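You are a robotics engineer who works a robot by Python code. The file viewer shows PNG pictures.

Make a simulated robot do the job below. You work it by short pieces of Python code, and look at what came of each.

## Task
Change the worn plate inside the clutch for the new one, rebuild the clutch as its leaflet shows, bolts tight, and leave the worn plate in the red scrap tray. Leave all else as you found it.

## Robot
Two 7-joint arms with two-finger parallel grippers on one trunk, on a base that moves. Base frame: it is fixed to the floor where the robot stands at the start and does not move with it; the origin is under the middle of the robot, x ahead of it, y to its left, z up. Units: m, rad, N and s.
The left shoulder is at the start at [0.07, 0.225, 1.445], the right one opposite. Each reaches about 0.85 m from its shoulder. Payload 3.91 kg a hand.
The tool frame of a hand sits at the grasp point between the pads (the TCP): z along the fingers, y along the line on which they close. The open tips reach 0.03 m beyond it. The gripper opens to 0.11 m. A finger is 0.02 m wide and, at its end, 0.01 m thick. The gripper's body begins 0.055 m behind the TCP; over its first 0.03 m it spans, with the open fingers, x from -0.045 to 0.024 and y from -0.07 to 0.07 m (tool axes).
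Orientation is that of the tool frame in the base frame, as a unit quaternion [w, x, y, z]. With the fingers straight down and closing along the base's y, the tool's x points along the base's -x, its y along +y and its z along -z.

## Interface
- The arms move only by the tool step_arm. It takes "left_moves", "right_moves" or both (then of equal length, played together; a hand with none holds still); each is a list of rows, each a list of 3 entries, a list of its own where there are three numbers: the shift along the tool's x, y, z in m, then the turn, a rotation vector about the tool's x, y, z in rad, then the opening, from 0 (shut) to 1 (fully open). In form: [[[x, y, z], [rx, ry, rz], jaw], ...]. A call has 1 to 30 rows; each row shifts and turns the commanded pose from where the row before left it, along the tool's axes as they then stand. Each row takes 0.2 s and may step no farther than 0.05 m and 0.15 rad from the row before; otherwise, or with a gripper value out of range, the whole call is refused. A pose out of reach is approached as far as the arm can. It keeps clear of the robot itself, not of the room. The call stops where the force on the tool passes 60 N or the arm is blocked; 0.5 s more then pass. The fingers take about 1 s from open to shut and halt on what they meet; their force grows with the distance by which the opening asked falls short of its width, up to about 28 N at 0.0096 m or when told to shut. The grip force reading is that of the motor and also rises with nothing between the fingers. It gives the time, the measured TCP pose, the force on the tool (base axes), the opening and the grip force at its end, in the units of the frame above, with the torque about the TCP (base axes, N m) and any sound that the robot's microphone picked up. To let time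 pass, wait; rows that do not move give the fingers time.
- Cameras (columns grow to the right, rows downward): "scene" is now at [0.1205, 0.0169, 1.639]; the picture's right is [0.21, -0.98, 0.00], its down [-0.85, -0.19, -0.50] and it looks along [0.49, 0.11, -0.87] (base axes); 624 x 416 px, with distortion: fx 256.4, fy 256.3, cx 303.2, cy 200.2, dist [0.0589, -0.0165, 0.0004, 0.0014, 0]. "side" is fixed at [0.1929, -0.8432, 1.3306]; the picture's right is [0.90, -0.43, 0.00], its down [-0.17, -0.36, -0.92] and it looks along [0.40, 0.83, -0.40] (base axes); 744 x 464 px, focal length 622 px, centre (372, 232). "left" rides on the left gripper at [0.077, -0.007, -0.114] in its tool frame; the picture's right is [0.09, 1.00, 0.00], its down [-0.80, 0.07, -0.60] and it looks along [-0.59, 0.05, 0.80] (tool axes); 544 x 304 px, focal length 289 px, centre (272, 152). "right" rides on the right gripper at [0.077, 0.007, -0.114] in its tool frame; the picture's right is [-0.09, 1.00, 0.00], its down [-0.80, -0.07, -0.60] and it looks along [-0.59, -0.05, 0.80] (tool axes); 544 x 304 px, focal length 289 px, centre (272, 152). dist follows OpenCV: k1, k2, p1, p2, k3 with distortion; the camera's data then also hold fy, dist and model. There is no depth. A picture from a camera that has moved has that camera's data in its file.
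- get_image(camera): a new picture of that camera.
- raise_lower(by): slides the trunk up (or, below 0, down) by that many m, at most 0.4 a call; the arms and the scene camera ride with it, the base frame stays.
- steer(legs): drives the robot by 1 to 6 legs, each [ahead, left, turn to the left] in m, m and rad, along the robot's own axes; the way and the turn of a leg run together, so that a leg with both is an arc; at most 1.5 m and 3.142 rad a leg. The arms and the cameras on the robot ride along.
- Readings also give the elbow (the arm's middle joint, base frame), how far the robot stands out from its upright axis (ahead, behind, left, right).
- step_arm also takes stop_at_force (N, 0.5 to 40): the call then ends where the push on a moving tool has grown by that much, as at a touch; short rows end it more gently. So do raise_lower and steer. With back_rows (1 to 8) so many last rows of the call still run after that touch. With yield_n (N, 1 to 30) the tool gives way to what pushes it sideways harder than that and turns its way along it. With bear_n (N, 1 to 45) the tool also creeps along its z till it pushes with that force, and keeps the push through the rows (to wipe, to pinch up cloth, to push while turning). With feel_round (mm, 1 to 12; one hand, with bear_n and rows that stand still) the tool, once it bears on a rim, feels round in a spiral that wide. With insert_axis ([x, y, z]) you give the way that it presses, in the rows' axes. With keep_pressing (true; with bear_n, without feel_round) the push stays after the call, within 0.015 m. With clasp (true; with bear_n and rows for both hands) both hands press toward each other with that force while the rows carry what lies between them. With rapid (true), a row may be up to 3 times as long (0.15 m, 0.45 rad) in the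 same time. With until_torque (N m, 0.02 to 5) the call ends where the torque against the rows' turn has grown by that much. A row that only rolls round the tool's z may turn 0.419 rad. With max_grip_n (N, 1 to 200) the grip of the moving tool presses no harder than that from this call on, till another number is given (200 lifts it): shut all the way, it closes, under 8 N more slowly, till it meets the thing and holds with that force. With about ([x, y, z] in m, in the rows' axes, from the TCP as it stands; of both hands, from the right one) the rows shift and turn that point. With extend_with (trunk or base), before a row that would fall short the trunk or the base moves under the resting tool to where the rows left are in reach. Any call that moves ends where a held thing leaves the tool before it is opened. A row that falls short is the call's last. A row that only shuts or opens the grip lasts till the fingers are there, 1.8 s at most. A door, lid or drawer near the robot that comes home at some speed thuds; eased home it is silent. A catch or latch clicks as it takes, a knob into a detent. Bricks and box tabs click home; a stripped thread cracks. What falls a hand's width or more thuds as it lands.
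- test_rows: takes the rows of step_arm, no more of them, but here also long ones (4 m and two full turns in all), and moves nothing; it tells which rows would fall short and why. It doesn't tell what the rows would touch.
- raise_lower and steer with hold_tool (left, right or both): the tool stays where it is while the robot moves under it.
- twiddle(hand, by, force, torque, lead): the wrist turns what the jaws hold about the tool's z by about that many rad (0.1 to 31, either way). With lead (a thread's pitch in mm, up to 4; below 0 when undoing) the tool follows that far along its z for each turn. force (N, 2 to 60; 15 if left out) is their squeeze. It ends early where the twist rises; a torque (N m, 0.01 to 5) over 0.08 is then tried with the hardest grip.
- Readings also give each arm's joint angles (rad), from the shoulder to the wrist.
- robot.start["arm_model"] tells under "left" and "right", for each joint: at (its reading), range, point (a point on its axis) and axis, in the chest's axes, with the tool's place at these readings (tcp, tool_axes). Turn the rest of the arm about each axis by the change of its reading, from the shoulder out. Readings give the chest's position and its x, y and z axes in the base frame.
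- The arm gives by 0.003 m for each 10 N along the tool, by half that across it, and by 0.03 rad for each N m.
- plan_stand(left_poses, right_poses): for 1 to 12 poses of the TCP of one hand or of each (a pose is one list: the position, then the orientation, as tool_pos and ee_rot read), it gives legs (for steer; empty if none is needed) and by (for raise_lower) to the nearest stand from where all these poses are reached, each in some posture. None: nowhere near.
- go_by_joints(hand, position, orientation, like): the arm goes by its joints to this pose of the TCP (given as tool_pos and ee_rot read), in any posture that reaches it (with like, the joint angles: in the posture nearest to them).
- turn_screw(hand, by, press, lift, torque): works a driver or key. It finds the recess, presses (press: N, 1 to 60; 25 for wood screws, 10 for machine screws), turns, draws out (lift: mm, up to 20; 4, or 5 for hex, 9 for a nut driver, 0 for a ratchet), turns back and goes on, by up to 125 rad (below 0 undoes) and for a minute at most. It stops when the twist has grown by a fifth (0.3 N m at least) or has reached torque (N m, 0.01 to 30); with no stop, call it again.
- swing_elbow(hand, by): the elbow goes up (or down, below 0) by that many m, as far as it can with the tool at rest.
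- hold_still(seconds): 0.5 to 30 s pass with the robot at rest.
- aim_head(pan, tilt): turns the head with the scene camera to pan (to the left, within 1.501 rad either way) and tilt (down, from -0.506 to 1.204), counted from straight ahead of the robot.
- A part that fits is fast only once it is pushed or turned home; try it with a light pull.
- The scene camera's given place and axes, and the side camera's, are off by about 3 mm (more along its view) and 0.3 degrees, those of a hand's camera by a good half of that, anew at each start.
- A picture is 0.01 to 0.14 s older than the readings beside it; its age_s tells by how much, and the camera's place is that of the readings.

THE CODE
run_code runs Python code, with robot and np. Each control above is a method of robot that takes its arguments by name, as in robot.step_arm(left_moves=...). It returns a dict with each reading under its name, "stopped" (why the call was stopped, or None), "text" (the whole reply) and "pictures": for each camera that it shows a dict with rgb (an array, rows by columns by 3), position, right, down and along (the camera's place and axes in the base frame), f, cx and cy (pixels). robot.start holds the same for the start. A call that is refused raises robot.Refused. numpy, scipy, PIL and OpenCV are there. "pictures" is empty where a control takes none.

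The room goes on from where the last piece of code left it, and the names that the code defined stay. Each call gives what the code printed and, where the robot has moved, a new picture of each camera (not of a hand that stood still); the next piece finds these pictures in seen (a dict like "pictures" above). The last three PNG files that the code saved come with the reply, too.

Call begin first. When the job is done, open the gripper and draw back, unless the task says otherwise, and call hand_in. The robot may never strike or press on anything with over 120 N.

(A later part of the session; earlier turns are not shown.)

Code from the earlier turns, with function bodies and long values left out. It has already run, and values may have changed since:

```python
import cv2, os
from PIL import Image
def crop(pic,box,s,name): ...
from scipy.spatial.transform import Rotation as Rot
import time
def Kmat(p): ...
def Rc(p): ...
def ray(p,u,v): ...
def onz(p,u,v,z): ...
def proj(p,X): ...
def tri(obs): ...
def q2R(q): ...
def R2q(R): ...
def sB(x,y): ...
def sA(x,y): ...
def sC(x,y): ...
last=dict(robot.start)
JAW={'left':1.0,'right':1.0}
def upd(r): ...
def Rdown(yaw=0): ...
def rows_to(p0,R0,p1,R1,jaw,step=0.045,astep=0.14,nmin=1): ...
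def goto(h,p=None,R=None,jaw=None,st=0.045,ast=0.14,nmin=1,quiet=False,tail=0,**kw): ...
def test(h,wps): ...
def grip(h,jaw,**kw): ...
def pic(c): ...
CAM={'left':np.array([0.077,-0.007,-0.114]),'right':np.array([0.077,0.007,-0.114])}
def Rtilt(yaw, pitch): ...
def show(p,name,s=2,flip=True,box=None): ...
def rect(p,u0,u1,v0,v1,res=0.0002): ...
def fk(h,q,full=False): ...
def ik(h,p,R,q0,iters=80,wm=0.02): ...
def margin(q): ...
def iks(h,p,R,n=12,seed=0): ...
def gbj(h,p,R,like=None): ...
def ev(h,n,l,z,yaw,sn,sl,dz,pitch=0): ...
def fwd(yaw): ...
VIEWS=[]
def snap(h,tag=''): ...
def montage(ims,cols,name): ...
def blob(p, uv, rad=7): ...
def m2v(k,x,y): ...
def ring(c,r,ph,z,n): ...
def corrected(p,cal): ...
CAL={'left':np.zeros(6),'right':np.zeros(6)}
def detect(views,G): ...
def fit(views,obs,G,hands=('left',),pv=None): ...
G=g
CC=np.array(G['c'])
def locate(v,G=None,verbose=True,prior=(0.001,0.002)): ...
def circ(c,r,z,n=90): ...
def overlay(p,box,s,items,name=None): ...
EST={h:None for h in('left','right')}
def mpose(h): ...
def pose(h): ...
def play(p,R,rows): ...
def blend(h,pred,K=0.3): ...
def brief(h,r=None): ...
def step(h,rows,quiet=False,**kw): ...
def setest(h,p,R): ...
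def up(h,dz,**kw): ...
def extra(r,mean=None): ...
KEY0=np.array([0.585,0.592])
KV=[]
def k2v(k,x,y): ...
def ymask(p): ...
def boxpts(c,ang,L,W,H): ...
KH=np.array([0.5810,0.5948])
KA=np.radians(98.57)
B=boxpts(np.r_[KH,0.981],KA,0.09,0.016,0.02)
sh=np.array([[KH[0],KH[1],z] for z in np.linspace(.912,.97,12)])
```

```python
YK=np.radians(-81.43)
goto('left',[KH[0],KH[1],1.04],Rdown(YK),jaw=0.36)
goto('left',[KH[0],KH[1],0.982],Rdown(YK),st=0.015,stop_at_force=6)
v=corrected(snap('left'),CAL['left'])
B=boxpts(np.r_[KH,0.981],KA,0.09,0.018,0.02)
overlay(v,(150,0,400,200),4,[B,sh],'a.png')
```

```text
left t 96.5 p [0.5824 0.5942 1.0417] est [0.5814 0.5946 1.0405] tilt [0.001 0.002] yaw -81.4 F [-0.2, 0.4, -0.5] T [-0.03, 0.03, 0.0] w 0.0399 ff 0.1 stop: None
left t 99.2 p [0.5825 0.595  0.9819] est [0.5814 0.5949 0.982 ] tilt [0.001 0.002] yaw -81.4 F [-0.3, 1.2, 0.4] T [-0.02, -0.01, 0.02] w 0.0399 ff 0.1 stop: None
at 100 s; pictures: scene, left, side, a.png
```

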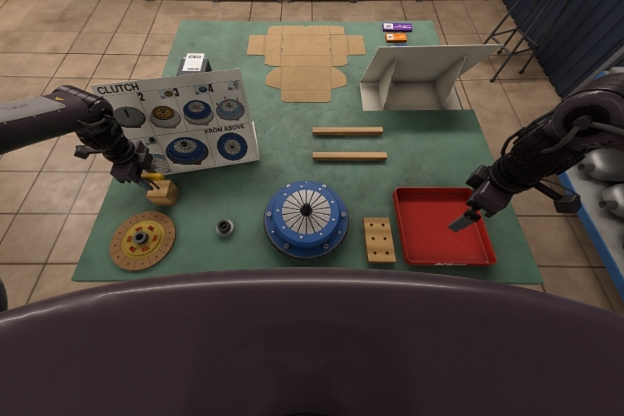

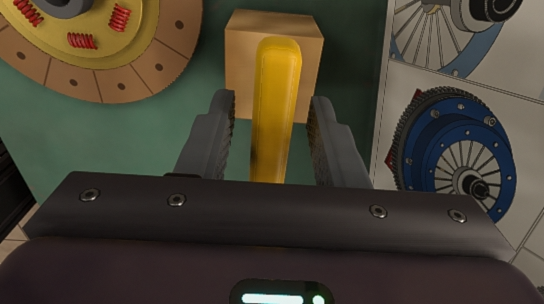

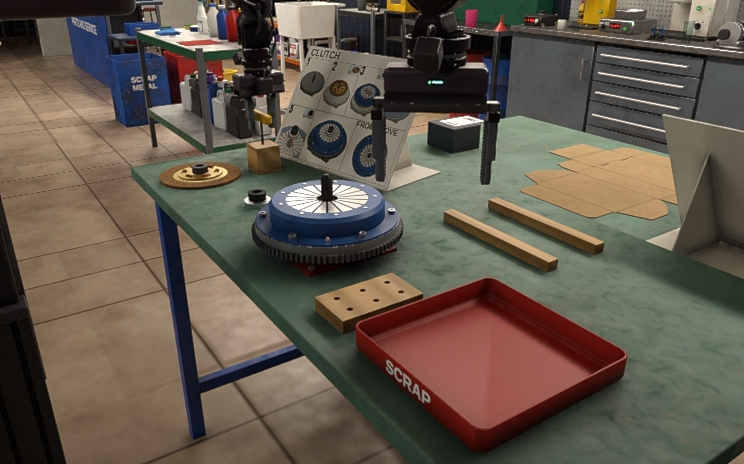

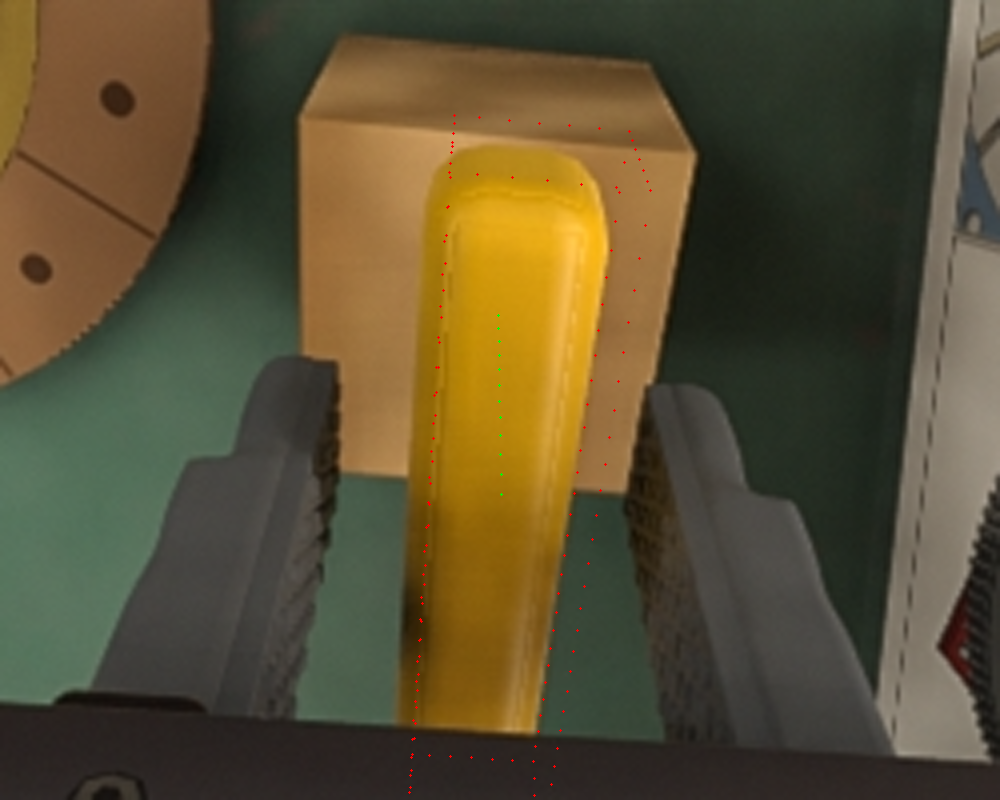

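```python
def toolcam(h):
    vs=[v for v in VIEWS if v['hand']==h]
    pos=np.mean([v['Rt'].T@(v['position']-v['tcp']) for v in vs],0)
    Rm=Rot.from_matrix([v['Rt'].T@Rc(v) for v in vs]).mean().as_matrix()
    print(h,len(vs),pos,Rm.T)
    q=dict(f=vs[0]['f'],cx=272.,cy=152.,position=pos,right=Rm[:,0],down=Rm[:,1],along=Rm[:,2])
    return corrected(q,CAL[h])
TC={'left':toolcam('left')}
def intool(h,p): q=dict(TC[h]);q['rgb']=p['rgb'];return q
def fingers(w):
    o=[]
    for s in(-1,1):
        o+=[[x,s*w/2,0.03] for x in np.linspace(-.01,.01,9)]+[[x,s*w/2,z] for x in(-.01,.01) for z in np.linspace(-.04,.03,20)]
    return np.array(o)
overlay(intool('left',v),(150,0,400,200),5,[boxpts(np.array([0,0,0.001]),0,0.09,0.018,0.02),fingers(last['left_gripper_width'])],'a.png')
print(v['Rt'].T@(v['position']-v['tcp']))
```

```text
left 13 [ 0.0764 -0.0072 -0.114 ] [[ 0.0876  0.9962  0.0001]
 [-0.8011  0.0705 -0.5943]
 [-0.592   0.052   0.8042]]
[ 0.075  -0.0084 -0.114 ]
at 100 s; pictures: a.png
```

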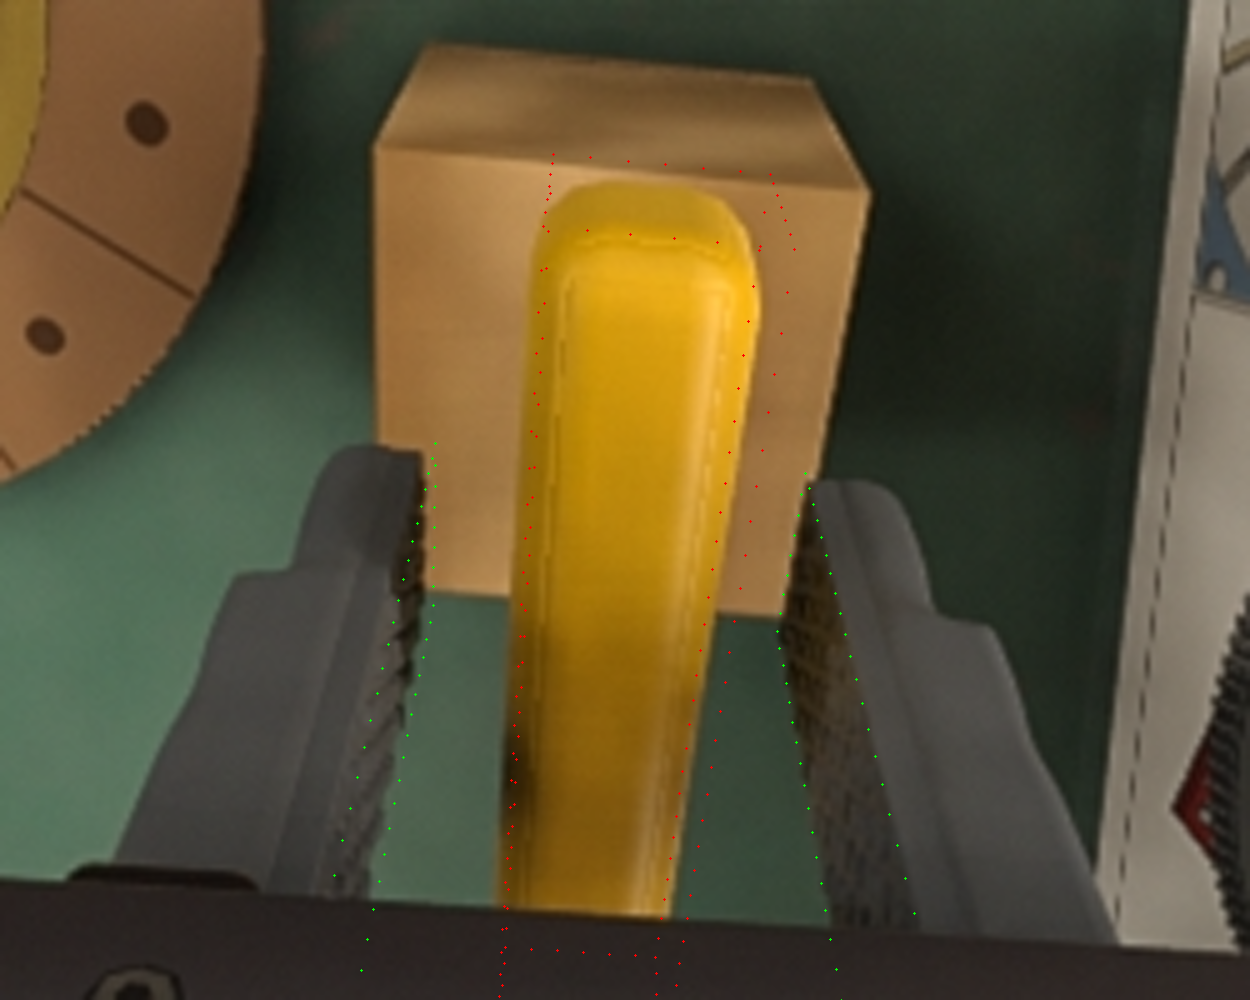

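```python
step('left',[[[-0.0003,-0.001,0.0005],[0,0,0],JAW['left']]])
grip('left',0.0,max_grip_n=200)
KEYPOSE=pose('left');print(KEYPOSE)
vk0=snap('left')
r=up('left',0.02,st=0.005,stop_at_force=8,tail=2)
if not r['stopped']: r=up('left',0.08,st=0.01,stop_at_force=8,tail=3)
vk1=snap('left')
crop(pic('side'),(210,0,330,190),5,'a.png')
```

```text
left t 100.3 p [0.5799 0.5941 0.9818] est [0.5803 0.5943 0.9816] tilt [0.001 0.002] yaw -81.4 F [-0.5, -0.2, 0.1] T [0.01, 0.01, -0.02] w 0.0399 ff 0.0 stop: None
left t 101.0 p [0.5804 0.5943 0.9819] est [0.5803 0.5943 0.9816] tilt [0. 0.] yaw -81.4 F [0.7, -0.6, 0.4] T [0.05, 0.0, 0.03] w 0.0177 ff 28.4 stop: None
   >> left_mean force: [0.08, 0.33, 0.19] | right_mean force: [-0.49, -0.25, -0.07]
(array([0.5803, 0.5943, 0.9816]), array([[-0.1494,  0.9888,  0.0005],
       [ 0.9888,  0.1494,  0.0006],
       [ 0.0005,  0.0006, -1.    ]]))
left t 102.9 p [0.5806 0.594  1.0009] est [0.5804 0.5942 1.0014] tilt [0. 0.] yaw -81.4 F [-0.4, -0.1, -0.7] T [0.03, 0.01, 0.01] w 0.0175 ff 27.4 stop: None
   >> left_mean force: [0.5, -0.2, -0.38] | right_mean force: [-0.14, -0.02, 0.14]
left t 106.9 p [0.5792 0.5938 1.08  ] est [0.58   0.5941 1.081 ] tilt [0. 0.] yaw -81.4 F [-0.2, 0.0, -0.3] T [0.03, -0.02, -0.02] w 0.0175 ff 28.2 stop: None
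   >> left_mean force: [0.03, -0.16, -0.84] | right_mean force: [-0.03, -0.16, -0.15]
at 107 s; pictures: scene, left, side, a.png
```

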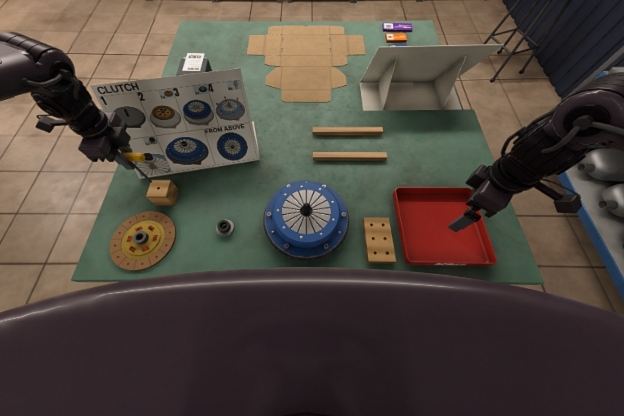

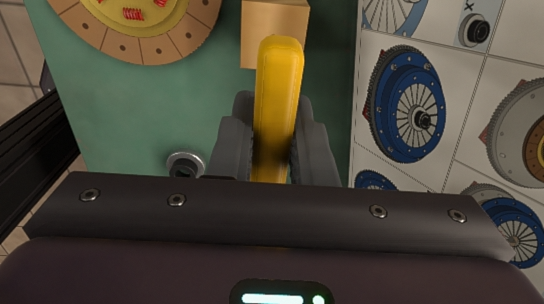

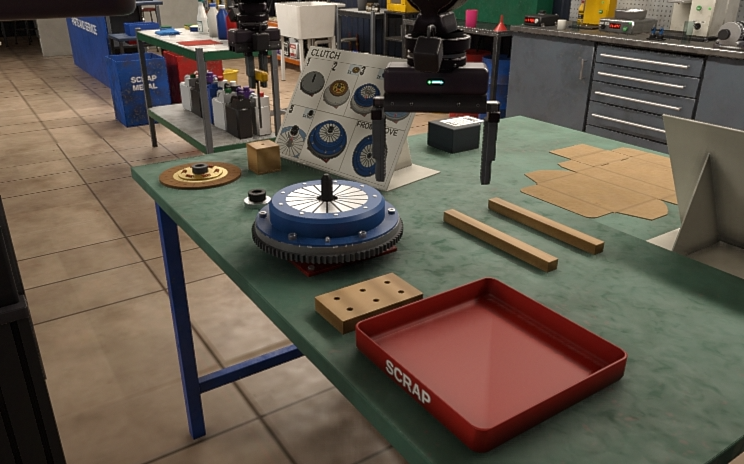

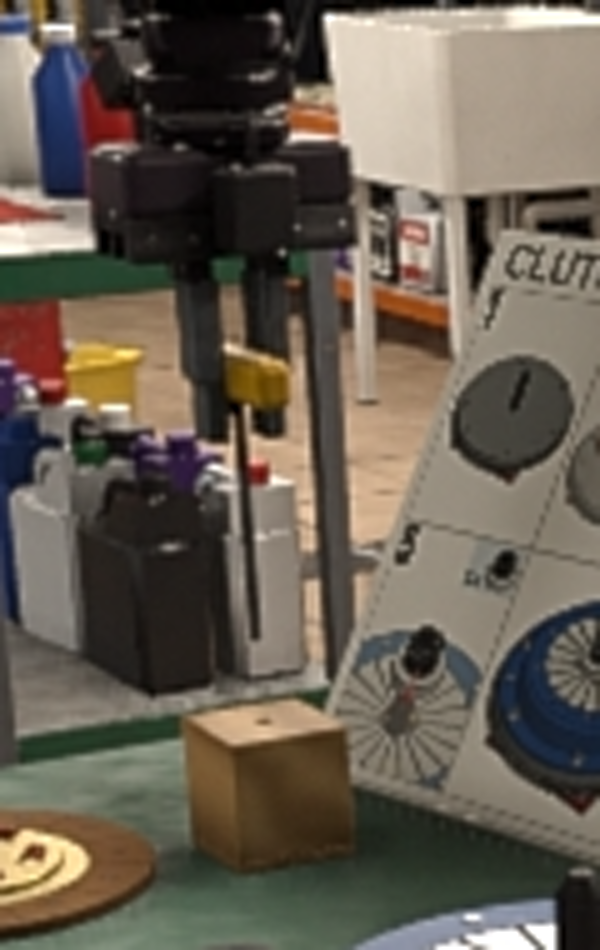

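```python
goto('left',[0.52,0.42,1.09],Rdown(YK),quiet=True)
n0=len(VIEWS)
for yaw,d in[(50,0.09),(95,0.09),(140,0.09),(185,0.08),(185,0.0),(125,0.0),(65,0.0)]:
    y=np.radians(yaw);pt=np.r_[CC,1.06]-d*fwd(y)
    r=goto('right',pt,Rdown(y),quiet=True);snap('right')
    print(last['right_joint angles'])
RV=VIEWS[n0:]
allv=VIEWS[:7]+RV
obs=detect(allv,G)
g,cal,e=fit(allv,obs,G,hands=('left','right'),pv=(0.0008,0.001))
```

```text
[1.487, 0.468, -1.887, 1.957, -1.264, -0.206, 2.321]
[1.593, 0.487, -2.002, 1.801, -1.157, -0.077, 1.354]
[1.679, 0.3, -2.128, 1.534, -1.047, 0.115, 0.515]
[1.716, 0.047, -2.225, 1.339, -0.963, 0.279, -0.175]
[1.73, 0.124, -2.18, 1.653, -0.963, 0.108, 0.01]
[1.606, 0.195, -2.007, 1.625, -1.138, 0.01, 0.96]
[1.491, 0.232, -1.861, 1.6, -1.265, -0.099, 1.948]
rms px rivets 0.08837572034928835 bolts 1.9003953048798654 100
{'c': array([0.559 , 0.1165]), 'rr': np.float64(0.0838), 'rph': np.float64(1.7178), 'rz': np.float64(0.9434), 'br': np.float64(0.1139), 'bph': np.float64(1.7187), 'bz': np.float64(0.9165)} {'left': array([ 0.0003,  0.0005,  0.0009, -0.0021, -0.0009,  0.0019]), 'right': array([ 0.0007, -0.0012, -0.0015, -0.    ,  0.0021, -0.0015])}
[[ 0.2285 -0.2767  0.1419  0.1036 -0.0021 -0.1699]
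 [ 0.9534  0.0022  0.1247 -0.0286  0.2798 -0.0102]
 [-0.3786 -0.7016  0.0573  0.1947 -0.1093 -0.0995]
 [-0.4276  2.2964 -0.0524 -0.296  -0.2208  0.3865]
 [-0.1308  0.7    -0.0017 -0.2351 -0.1608  0.1538]
 [ 0.4943 -1.5094  0.1184  0.2273  0.2495 -0.0098]
 [-0.3972  0.304  -0.2703 -0.1706 -0.1189 -0.0515]
 [-0.4047 -0.2908  0.2466  0.0725 -0.2051  0.1122]
 [-0.0101 -0.3143  0.0465  0.0887  0.1312 -0.14  ]
 [-0.2011  0.102   0.1043  0.0295  0.0034  0.6154]
 [ 1.1467  0.639  -0.3331 -0.1545  0.1512 -0.0077]
 [ 0.0632  0.9941 -0.5251 -0.244   0.0921 -0.2444]
 [-0.3594 -0.8832 -0.1451  0.162  -0.1491 -0.1018]
 [ 0.293  -0.2367  0.3433  0.0352  0.1661 -0.3099]]
at 126 s; pictures: scene, right, left, side
```

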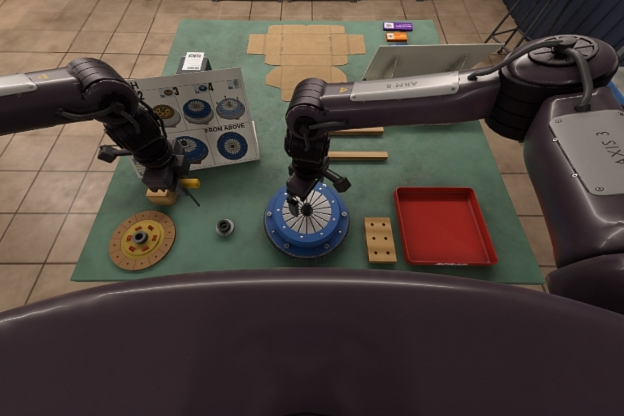

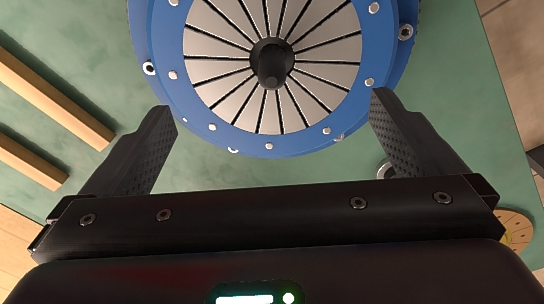

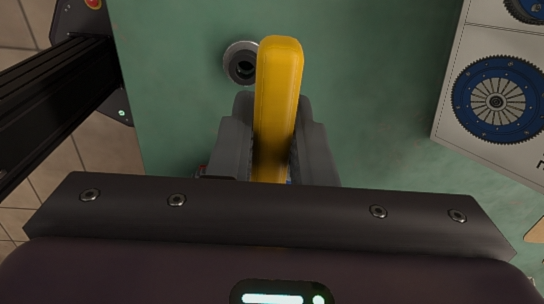

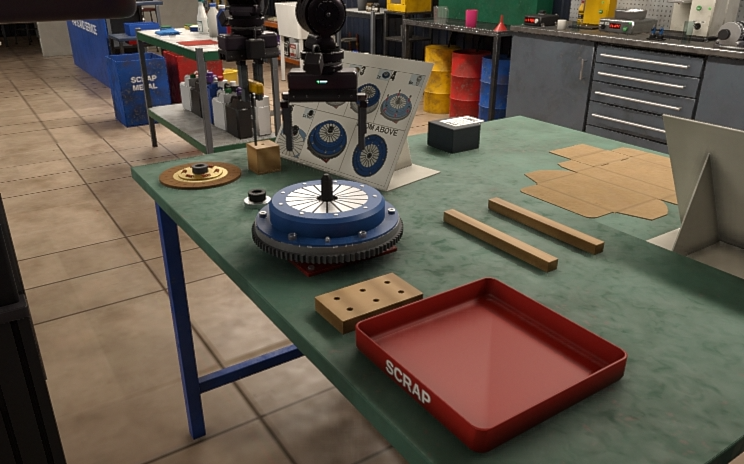

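```python
G=g;CAL.update(cal);CC=np.array(G['c'])
TC['left']=toolcam('left');TC['right']=toolcam('right')
BR_=0.114;BPH=1.719
def boltxy(k): a=BPH+k*np.pi/3; return CC+BR_*np.array([np.cos(a),np.sin(a)])
for k in range(6): print(k,boltxy(k),round(np.degrees(BPH+k*np.pi/3)%360,1))
ims=[]
for v in RV[:4]+VIEWS[:4]:
    w=locate(v,verbose=False)
    for k in range(6):
        uv=proj(w,np.r_[boltxy(k),0.919])
        if 15<uv[1]<80 and 150<uv[0]<400:
            ims.append(overlay(w,(uv[0]-15,uv[1]-15,uv[0]+15,uv[1]+15),9,[circ(boltxy(k),.0065,.919,24),circ(boltxy(k),.0032,.919,12),circ(boltxy(k),.0065,.911,24)]))
montage(ims,5,'a.png')
overlay(intool('right',RV[0]),(60,60,490,200),3,[fingers(last['right_gripper_width'])],'b.png')
overlay(intool('left',vk1),(190,20,370,200),5,[fingers(last['left_gripper_width']),boxpts(np.array([0,0,0.0]),0,0.09,0.018,0.02)],'c.png')
```

```text
left 15 [ 0.0764 -0.0072 -0.1141] [[ 0.0876  0.9962  0.    ]
 [-0.8011  0.0705 -0.5944]
 [-0.5921  0.0521  0.8042]]
right 7 [ 0.077   0.0074 -0.1152] [[-0.0872  0.9962  0.0007]
 [-0.8011 -0.0697 -0.5945]
 [-0.5922 -0.0524  0.8041]]
0 [0.5421 0.2293] 98.5
1 [0.4529 0.1583] 158.5
2 [0.4697 0.0456] 218.5
3 [0.5758 0.0038] 278.5
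4 [0.665  0.0747] 338.5
5 [0.6482 0.1875] 38.5
at 126 s; pictures: a.png, b.png, c.png
```

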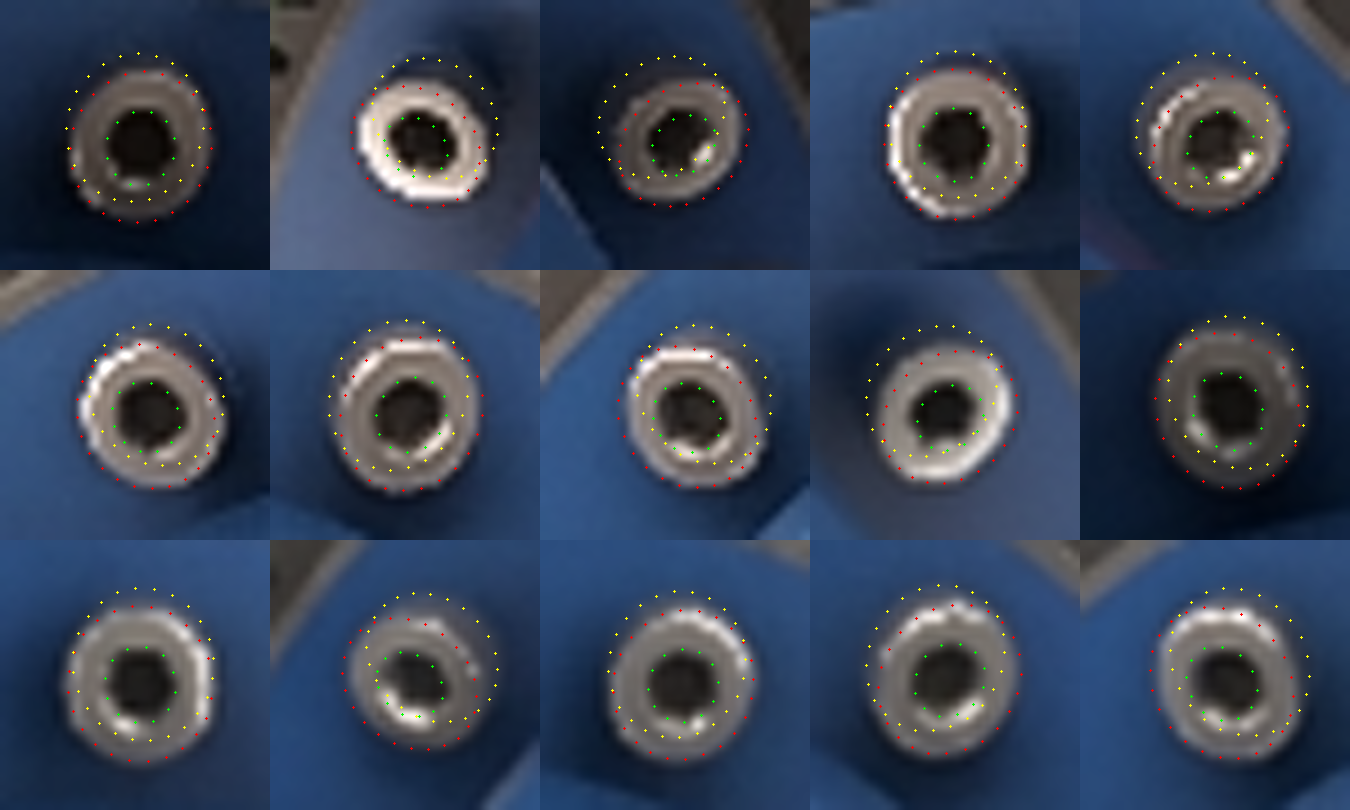

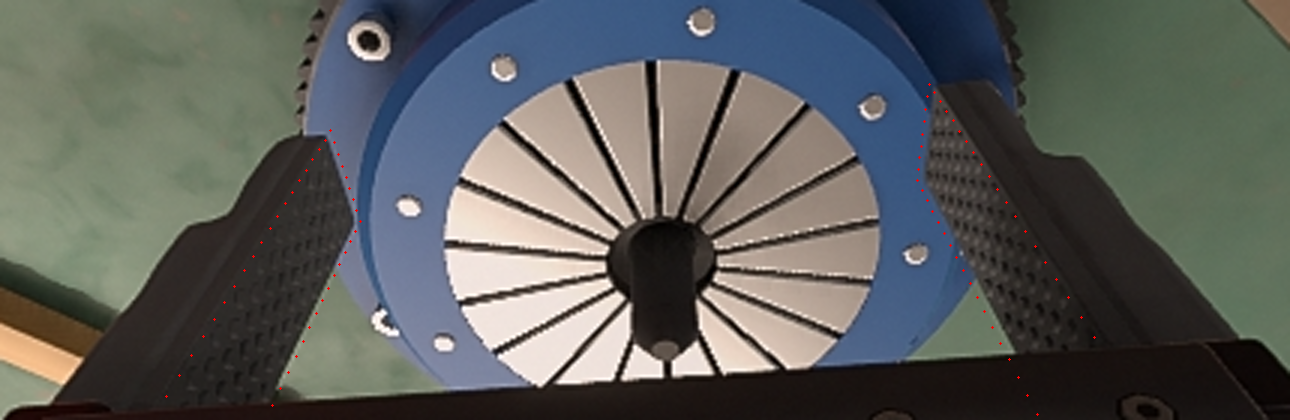

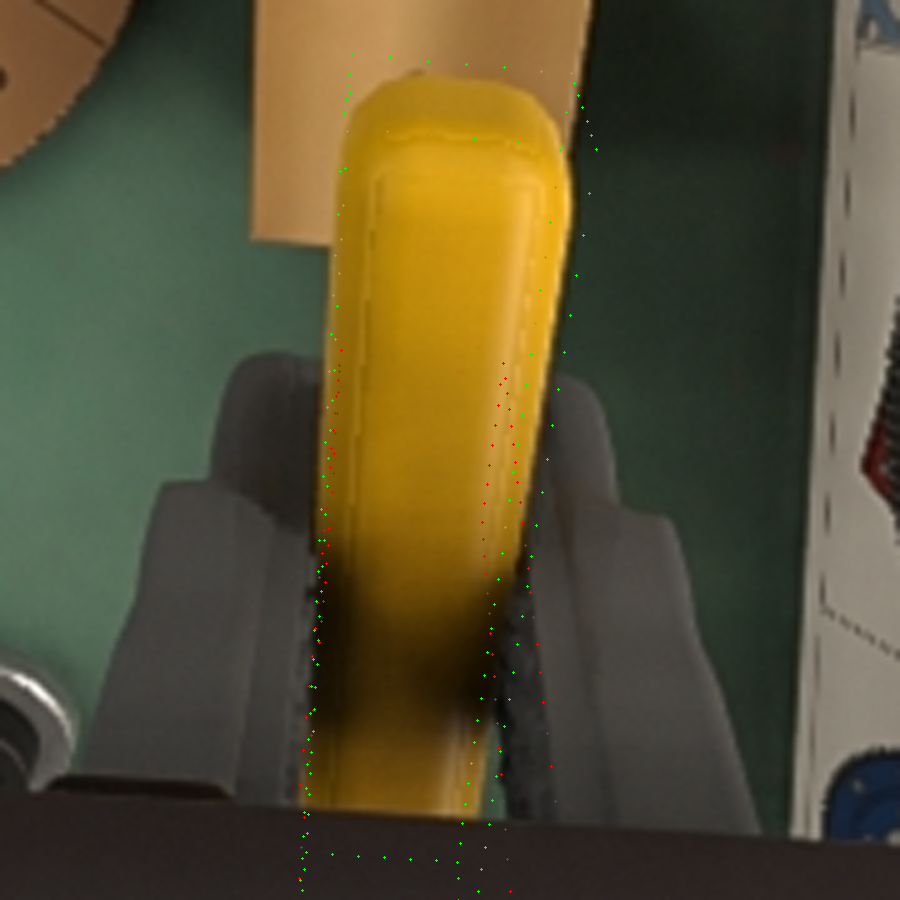

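```python
def campose(h,target,yaw,dist,view=55,off=19):
    v_=np.radians(view);c=np.array(target)-dist*(np.sin(v_)*fwd(yaw)+np.array([0,0,-np.cos(v_)]))
    R=Rtilt(yaw,np.radians(view-off));return c-R@CAM[h],R
ZB=0.9185;KL=0.13
pO,RO=campose('right',np.r_[boltxy(3),0.93],np.radians(98.5),0.32,55,22);print(pO)
goto('right',[0.58,-0.10,1.08],Rdown(np.radians(98.5)),quiet=True)
goto('right',pO,RO);print(last['right_joint angles'])
w=[(np.r_[boltxy(3),1.15],Rdown(YK)),(np.r_[boltxy(3),ZB+KL+0.015],Rdown(YK))]
test('left',[([0.52,0.42,1.15],Rdown(YK))]+w)
```

```text
[ 0.6027 -0.1292  1.0599]
right t 129.3 p [ 0.6033 -0.1276  1.0596] est [ 0.6029 -0.1287  1.0598] tilt [-0.082  0.534] yaw 98.5 F [0.3, 0.3, 0.6] T [0.0, 0.0, -0.01] w 0.1098 ff 0.0 stop: None
[1.52, 1.185, -2.035, 1.728, -0.77, 0.394, 0.571]
every row is in reach
at 129 s; pictures: scene, right, side
```

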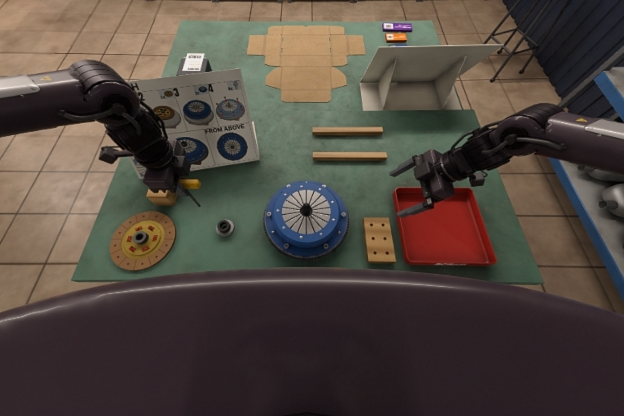

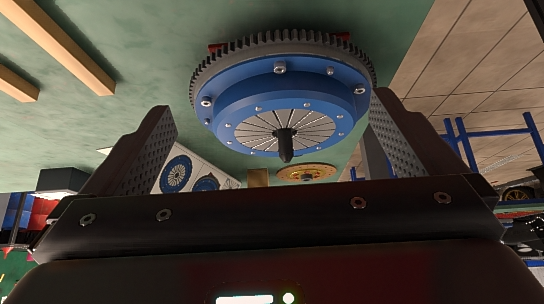

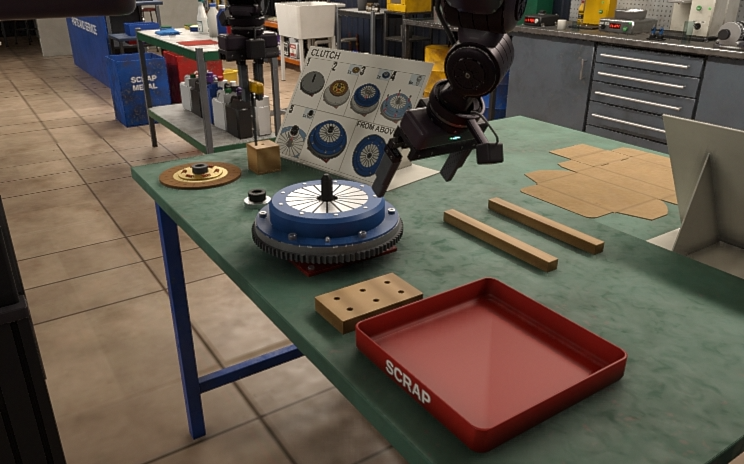

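```python
goto('left',[0.52,0.42,1.15],Rdown(YK),quiet=True)
goto('left',np.r_[boltxy(3),1.15],Rdown(YK),quiet=True)
goto('left',np.r_[boltxy(3),ZB+KL+0.015],Rdown(YK),st=0.02,stop_at_force=5)
print(last['left_joint angles'],last['left_elbow'])
def rpic(h='right'):
    p=dict(pic(h));p['hand']=h;return p
def flip(o): return np.ascontiguousarray(o[::-1,::-1])
def look_key(k,name='a.png',s=8,hw=35):
    w=locate(rpic());b=boltxy(k)
    ax=np.array([[b[0],b[1],z] for z in np.arange(0.9185,1.0,0.005)])
    uv=proj(w,np.r_[b,0.95])
    o=overlay(w,(uv[0]-hw,uv[1]-55,uv[0]+hw,uv[1]+55),s,[ax,circ(b,.0065,ZB,20)])
    if name: Image.fromarray(flip(o)).save(name)
    return w,flip(o)
w,o=look_key(3)
```

```text
left t 138.0 p [0.5774 0.0031 1.0639] est [0.5763 0.0036 1.0636] tilt [-0.002  0.001] yaw -81.4 F [0.2, 0.7, -0.7] T [0.02, -0.01, 0.03] w 0.0175 ff 27.9 stop: None
[1.618, -0.255, -2.056, 1.237, -1.108, 0.197, 1.527] [0.4609, 0.2458, 1.45]
locate 5 [-0.2384  0.2907  0.8179 -0.3812  1.1659 -0.2973] rms 0.18479852022219942
at 138 s; pictures: scene, left, side, a.png
```

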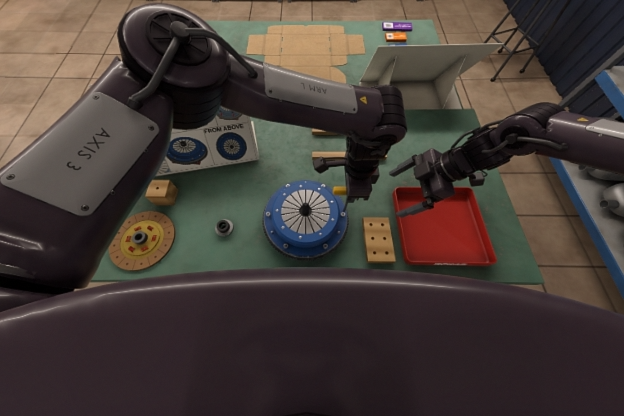

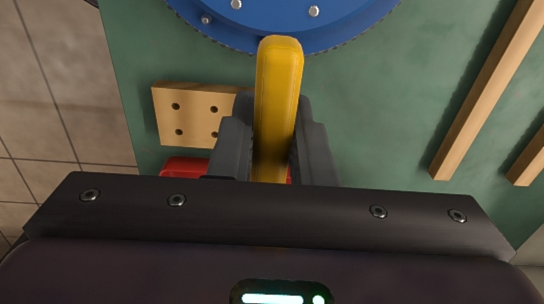

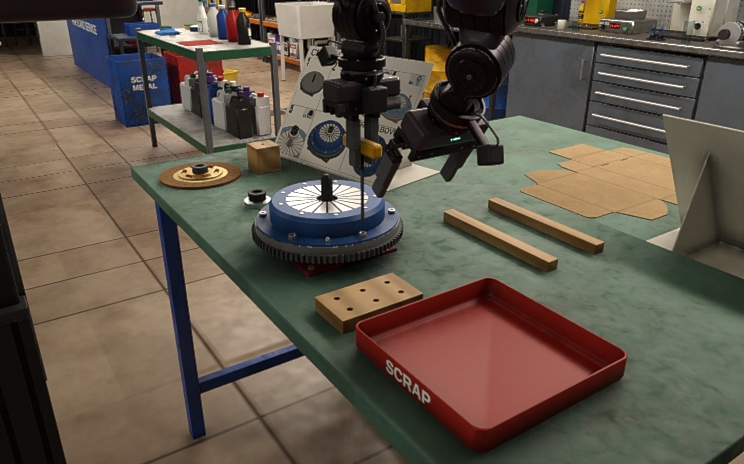

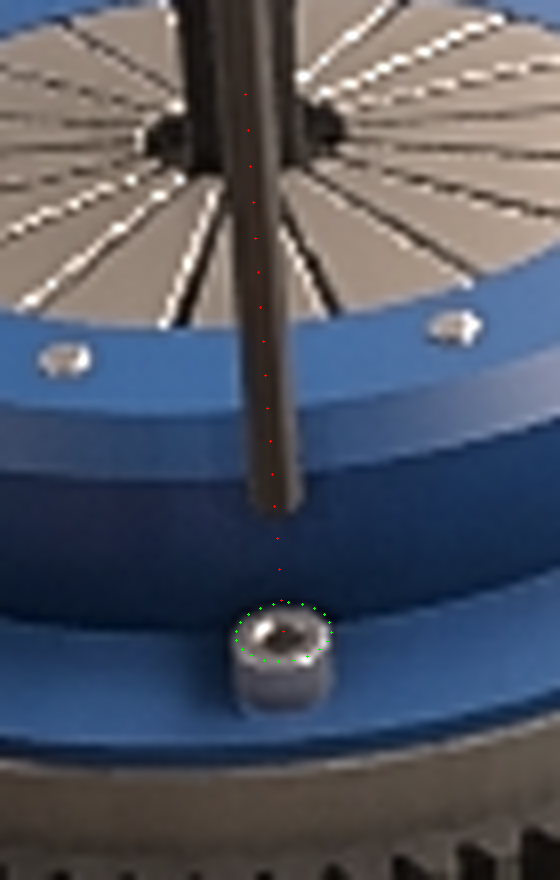

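```python
KL=0.125
goto('left',np.r_[boltxy(3),ZB+KL+0.010],Rdown(YK-np.pi/2))
w,o1=look_key(3,None)
goto('left',np.r_[boltxy(3),ZB+KL+0.010],Rdown(YK))
w,o2=look_key(3,None)
montage([o1,o2],2,'a.png')
```

```text
left t 140.8 p [0.5768 0.0039 1.0552] est [0.5761 0.0038 1.054 ] tilt [0.006 0.002] yaw -171.4 F [0.2, 0.1, -1.4] T [-0.01, 0.0, 0.03] w 0.0175 ff 28.1 stop: None
locate 4 [ 0.0758  0.3122  0.6882 -0.5076  0.0272  0.9729] rms 0.1102326408624733
left t 144.3 p [0.5766 0.0044 1.0556] est [0.576  0.004  1.0541] tilt [-0.003 -0.   ] yaw -81.8 F [-0.7, -0.7, -0.5] T [-0.01, 0.01, 0.0] w 0.0175 ff 28.2 stop: None
locate 3 [ 0.4904  0.5976  0.6243 -1.0881  0.3131  0.6215] rms 0.07289322930790705
at 144 s; pictures: scene, left, side, a.png
```

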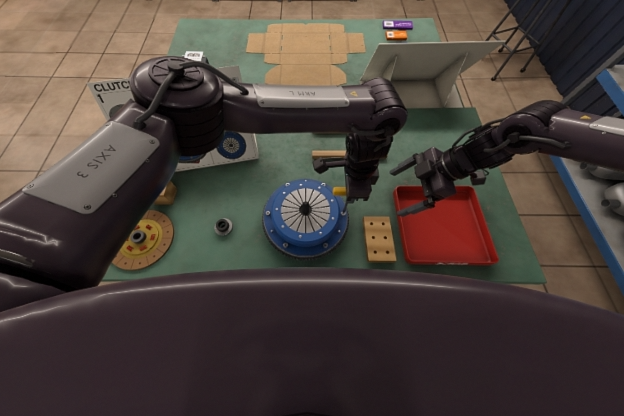

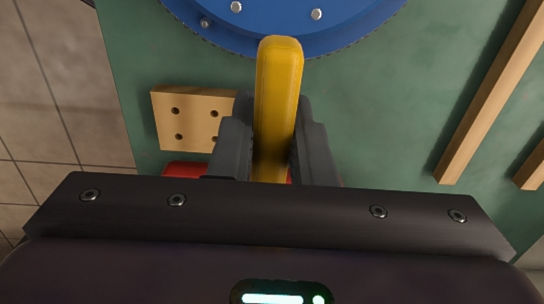

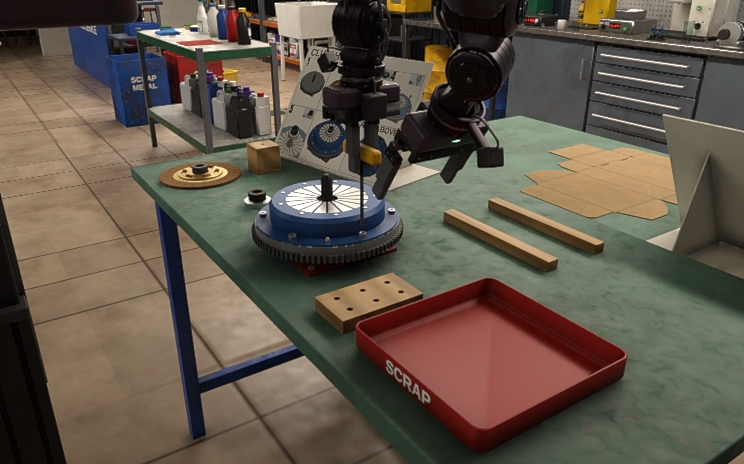

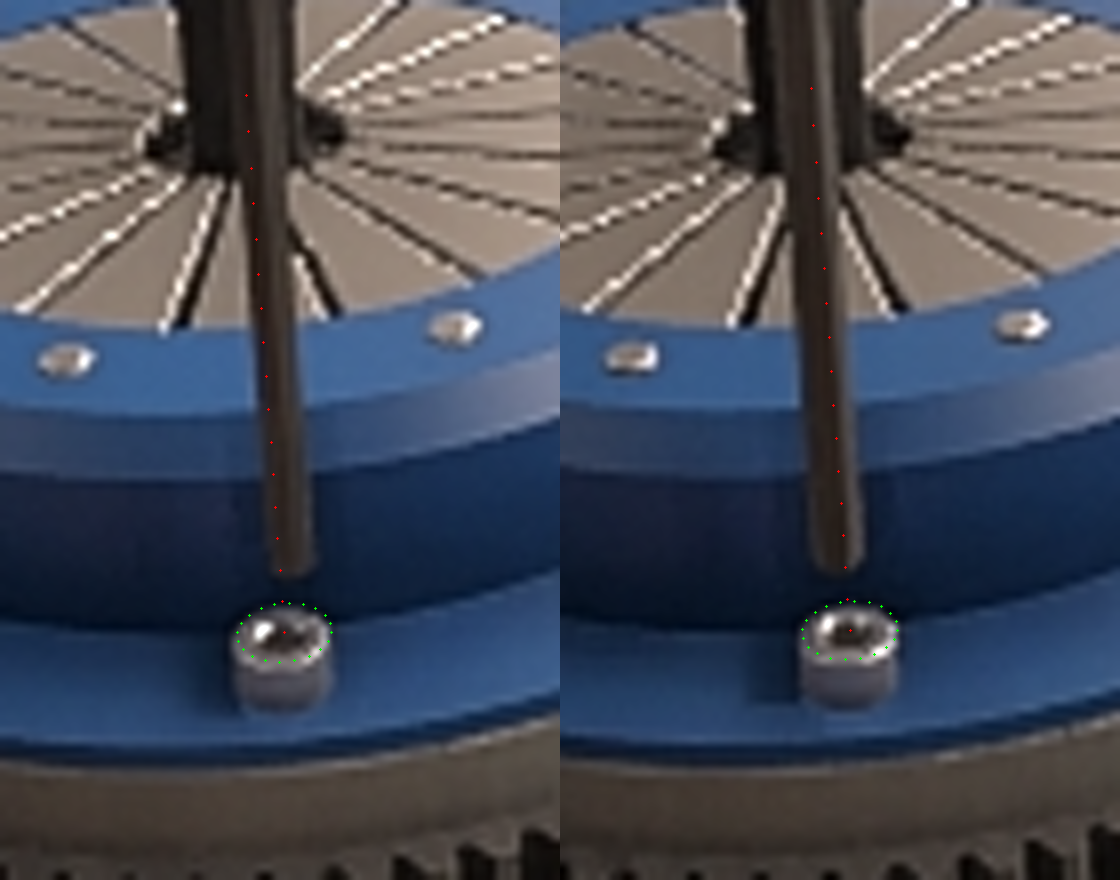

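```python
pO,RO=campose('right',np.r_[boltxy(3),0.93],np.radians(98.5),0.37,55,22)
goto('right',pO,RO,quiet=True)
goto('left',np.r_[boltxy(3),ZB+KL+0.006],Rdown(np.radians(-140)))
print(last['left_joint angles'])
def screw(by,**kw):
    t0=time.time();r=upd(robot.turn_screw(hand='left',by=by,**kw));EST['left']=mpose('left');brief('left',r);extra(r);print('   joints',last['left_joint angles'],'wall %.0f'%(time.time()-t0));return r
r=screw(-3.0,press=10,lift=5)
print(r.keys())
w,o=look_key(3)
```

```text
left t 148.0 p [0.576  0.004  1.0493] est [0.5759 0.0038 1.0494] tilt [0.002 0.001] yaw -139.8 F [0.6, 0.4, -0.7] T [0.04, -0.01, -0.02] w 0.0175 ff 27.8 stop: None
[1.552, -0.237, -1.998, 1.206, -1.164, 0.122, 0.454]
left t 178.2 p [0.5757 0.0045 1.0408] est [0.5757 0.0045 1.0408] tilt [-0.001 -0.007] yaw -128.3 F [1.1, -0.3, -0.3] T [-0.05, -0.01, -0.01] w 0.0175 ff 27.9 stop: None
   >> turned: -2.967
   joints [1.428, -0.19, -1.841, 1.166, -1.281, -0.037, 0.55] wall 50
dict_keys(['stopped', 'text', 'time', 'left_tool_pos', 'left_ee_rot', 'left_force', 'left_ft_torque', 'left_gripper_width', 'left_finger_force', 'left_joint angles', 'left_elbow', 'right_tool_pos', 'right_ee_rot', 'right_force', 'right_ft_torque', 'right_gripper_width', 'right_finger_force', 'right_joint angles', 'right_elbow', 'trunk travel left (down, up)', 'robot x, y, heading', 'stands out', 'chest position', 'chest axes', 'head pan, tilt', 'turned', 'pictures'])
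locate 4 [-0.1168  0.6264  0.686  -0.8778 -0.1816  1.4499] rms 0.1478180646782934
at 178 s; pictures: scene, right, left, side, a.png
```

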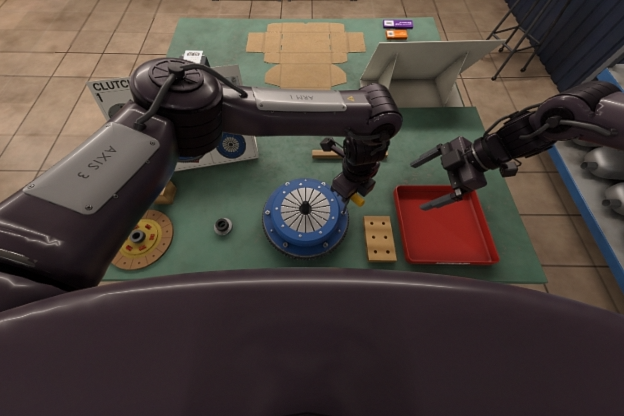

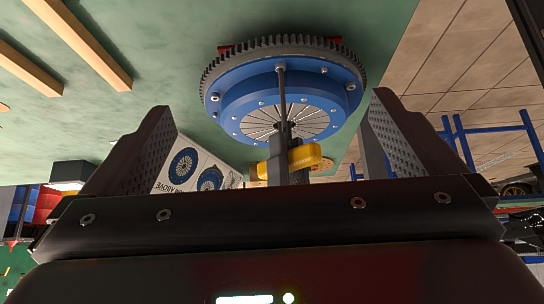

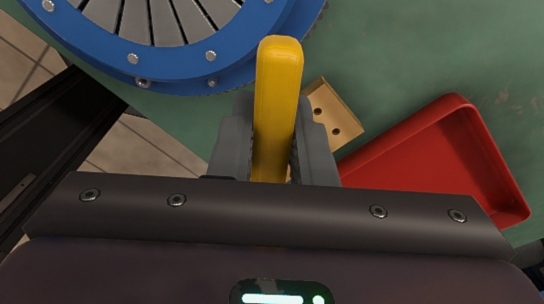

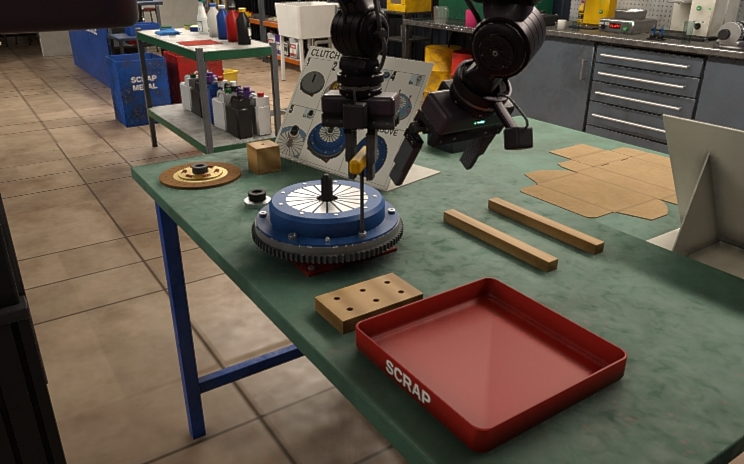

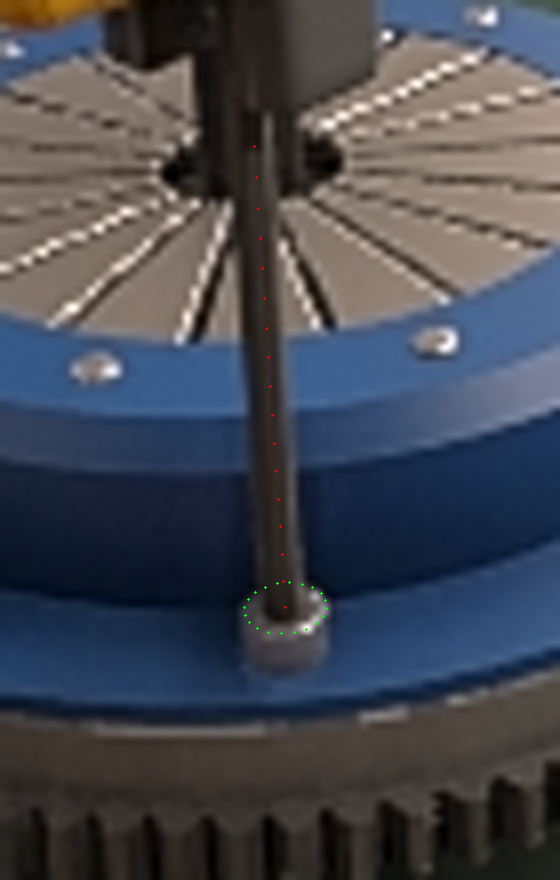

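```python
def yawof(R): return np.arctan2(-R[1,0],-R[0,0])
def key_out(dz=0.014):
    p,R=pose('left')
    r=step('left',[[[0,0,-dz/7],[0,0,0],0.0]]*7,stop_at_force=12,quiet=True);return r
YS=np.radians(-140)
def key_to(k,zb=ZB,yaw=None,clear=0.006):
    yaw=YS if yaw is None else yaw
    p,R=pose('left')
    goto('left',[p[0],p[1],1.125],Rdown(yawof(R)),quiet=True)
    goto('left',np.r_[boltxy(k),1.125],Rdown(yaw),quiet=True)
    goto('left',np.r_[boltxy(k),zb+KL+0.025],Rdown(yaw),quiet=True)
    return goto('left',np.r_[boltxy(k),zb+KL+clear],Rdown(yaw),st=0.01,stop_at_force=5)
key_out();key_to(0,yaw=np.radians(-120))
print(last['left_joint angles'])
r=screw(-0.05,press=10,lift=5)
```

```text
left t 184.9 p [0.5422 0.2295 1.0482] est [0.5421 0.2293 1.0491] tilt [-0.003  0.001] yaw -120.1 F [-0.1, -0.6, -0.3] T [0.0, -0.01, 0.0] w 0.0175 ff 27.6 stop: None
[1.641, 0.468, -2.093, 1.782, -1.077, -0.04, 0.613]
Traceback (most recent call last):
  File "code39", line 16, in <module>
    r=screw(-0.05,press=10,lift=5)
  File "code38", line 7, in screw
    t0=time.time();r=upd(robot.turn_screw(hand='left',by=by,**kw));EST['left']=mpose('left');brief('left',r);extra(r);print('   joints',last['left_joint angles'],'wall %.0f'%(time.time()-t0));return r
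                         ~~~~~~~~~~~~~~~~^^^^^^^^^^^^^^^^^^^^^^^^
Refused: too small a turn
at 185 s; pictures: scene, left, side
```

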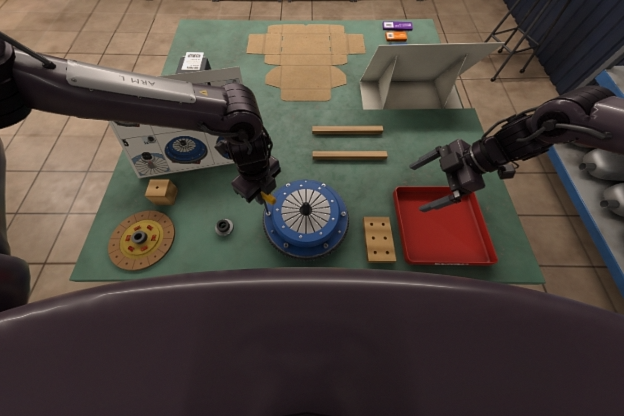

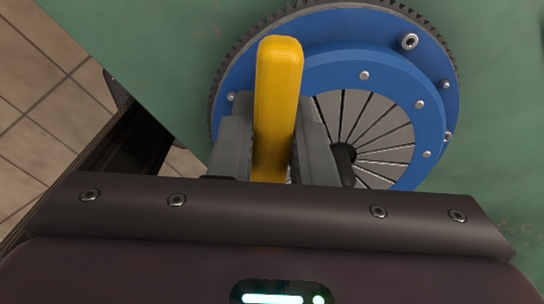

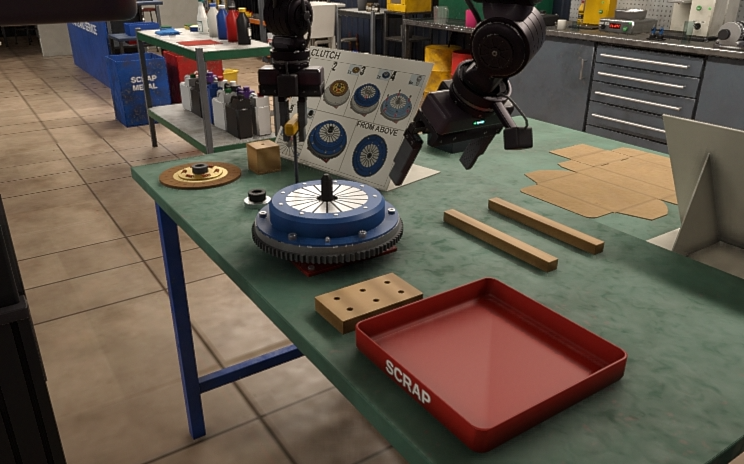

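```python
for b in(-0.1,-0.2,-0.3,-0.5):
    try:
        r=screw(b,press=10,lift=5);break
    except robot.Refused as e: print(b,e)
```

```text
left t 210.2 p [0.5425 0.2294 1.0395] est [0.5425 0.2294 1.0395] tilt [0.004 0.005] yaw 73.6 F [1.2, -0.8, -0.8] T [0.01, -0.17, 0.03] w 0.0175 ff 28.0 stop: None
   >> turned: -0.087
   joints [1.742, 0.389, -2.257, 1.789, -0.934, 0.023, -2.224] wall 49
at 210 s; pictures: scene, left, side
```

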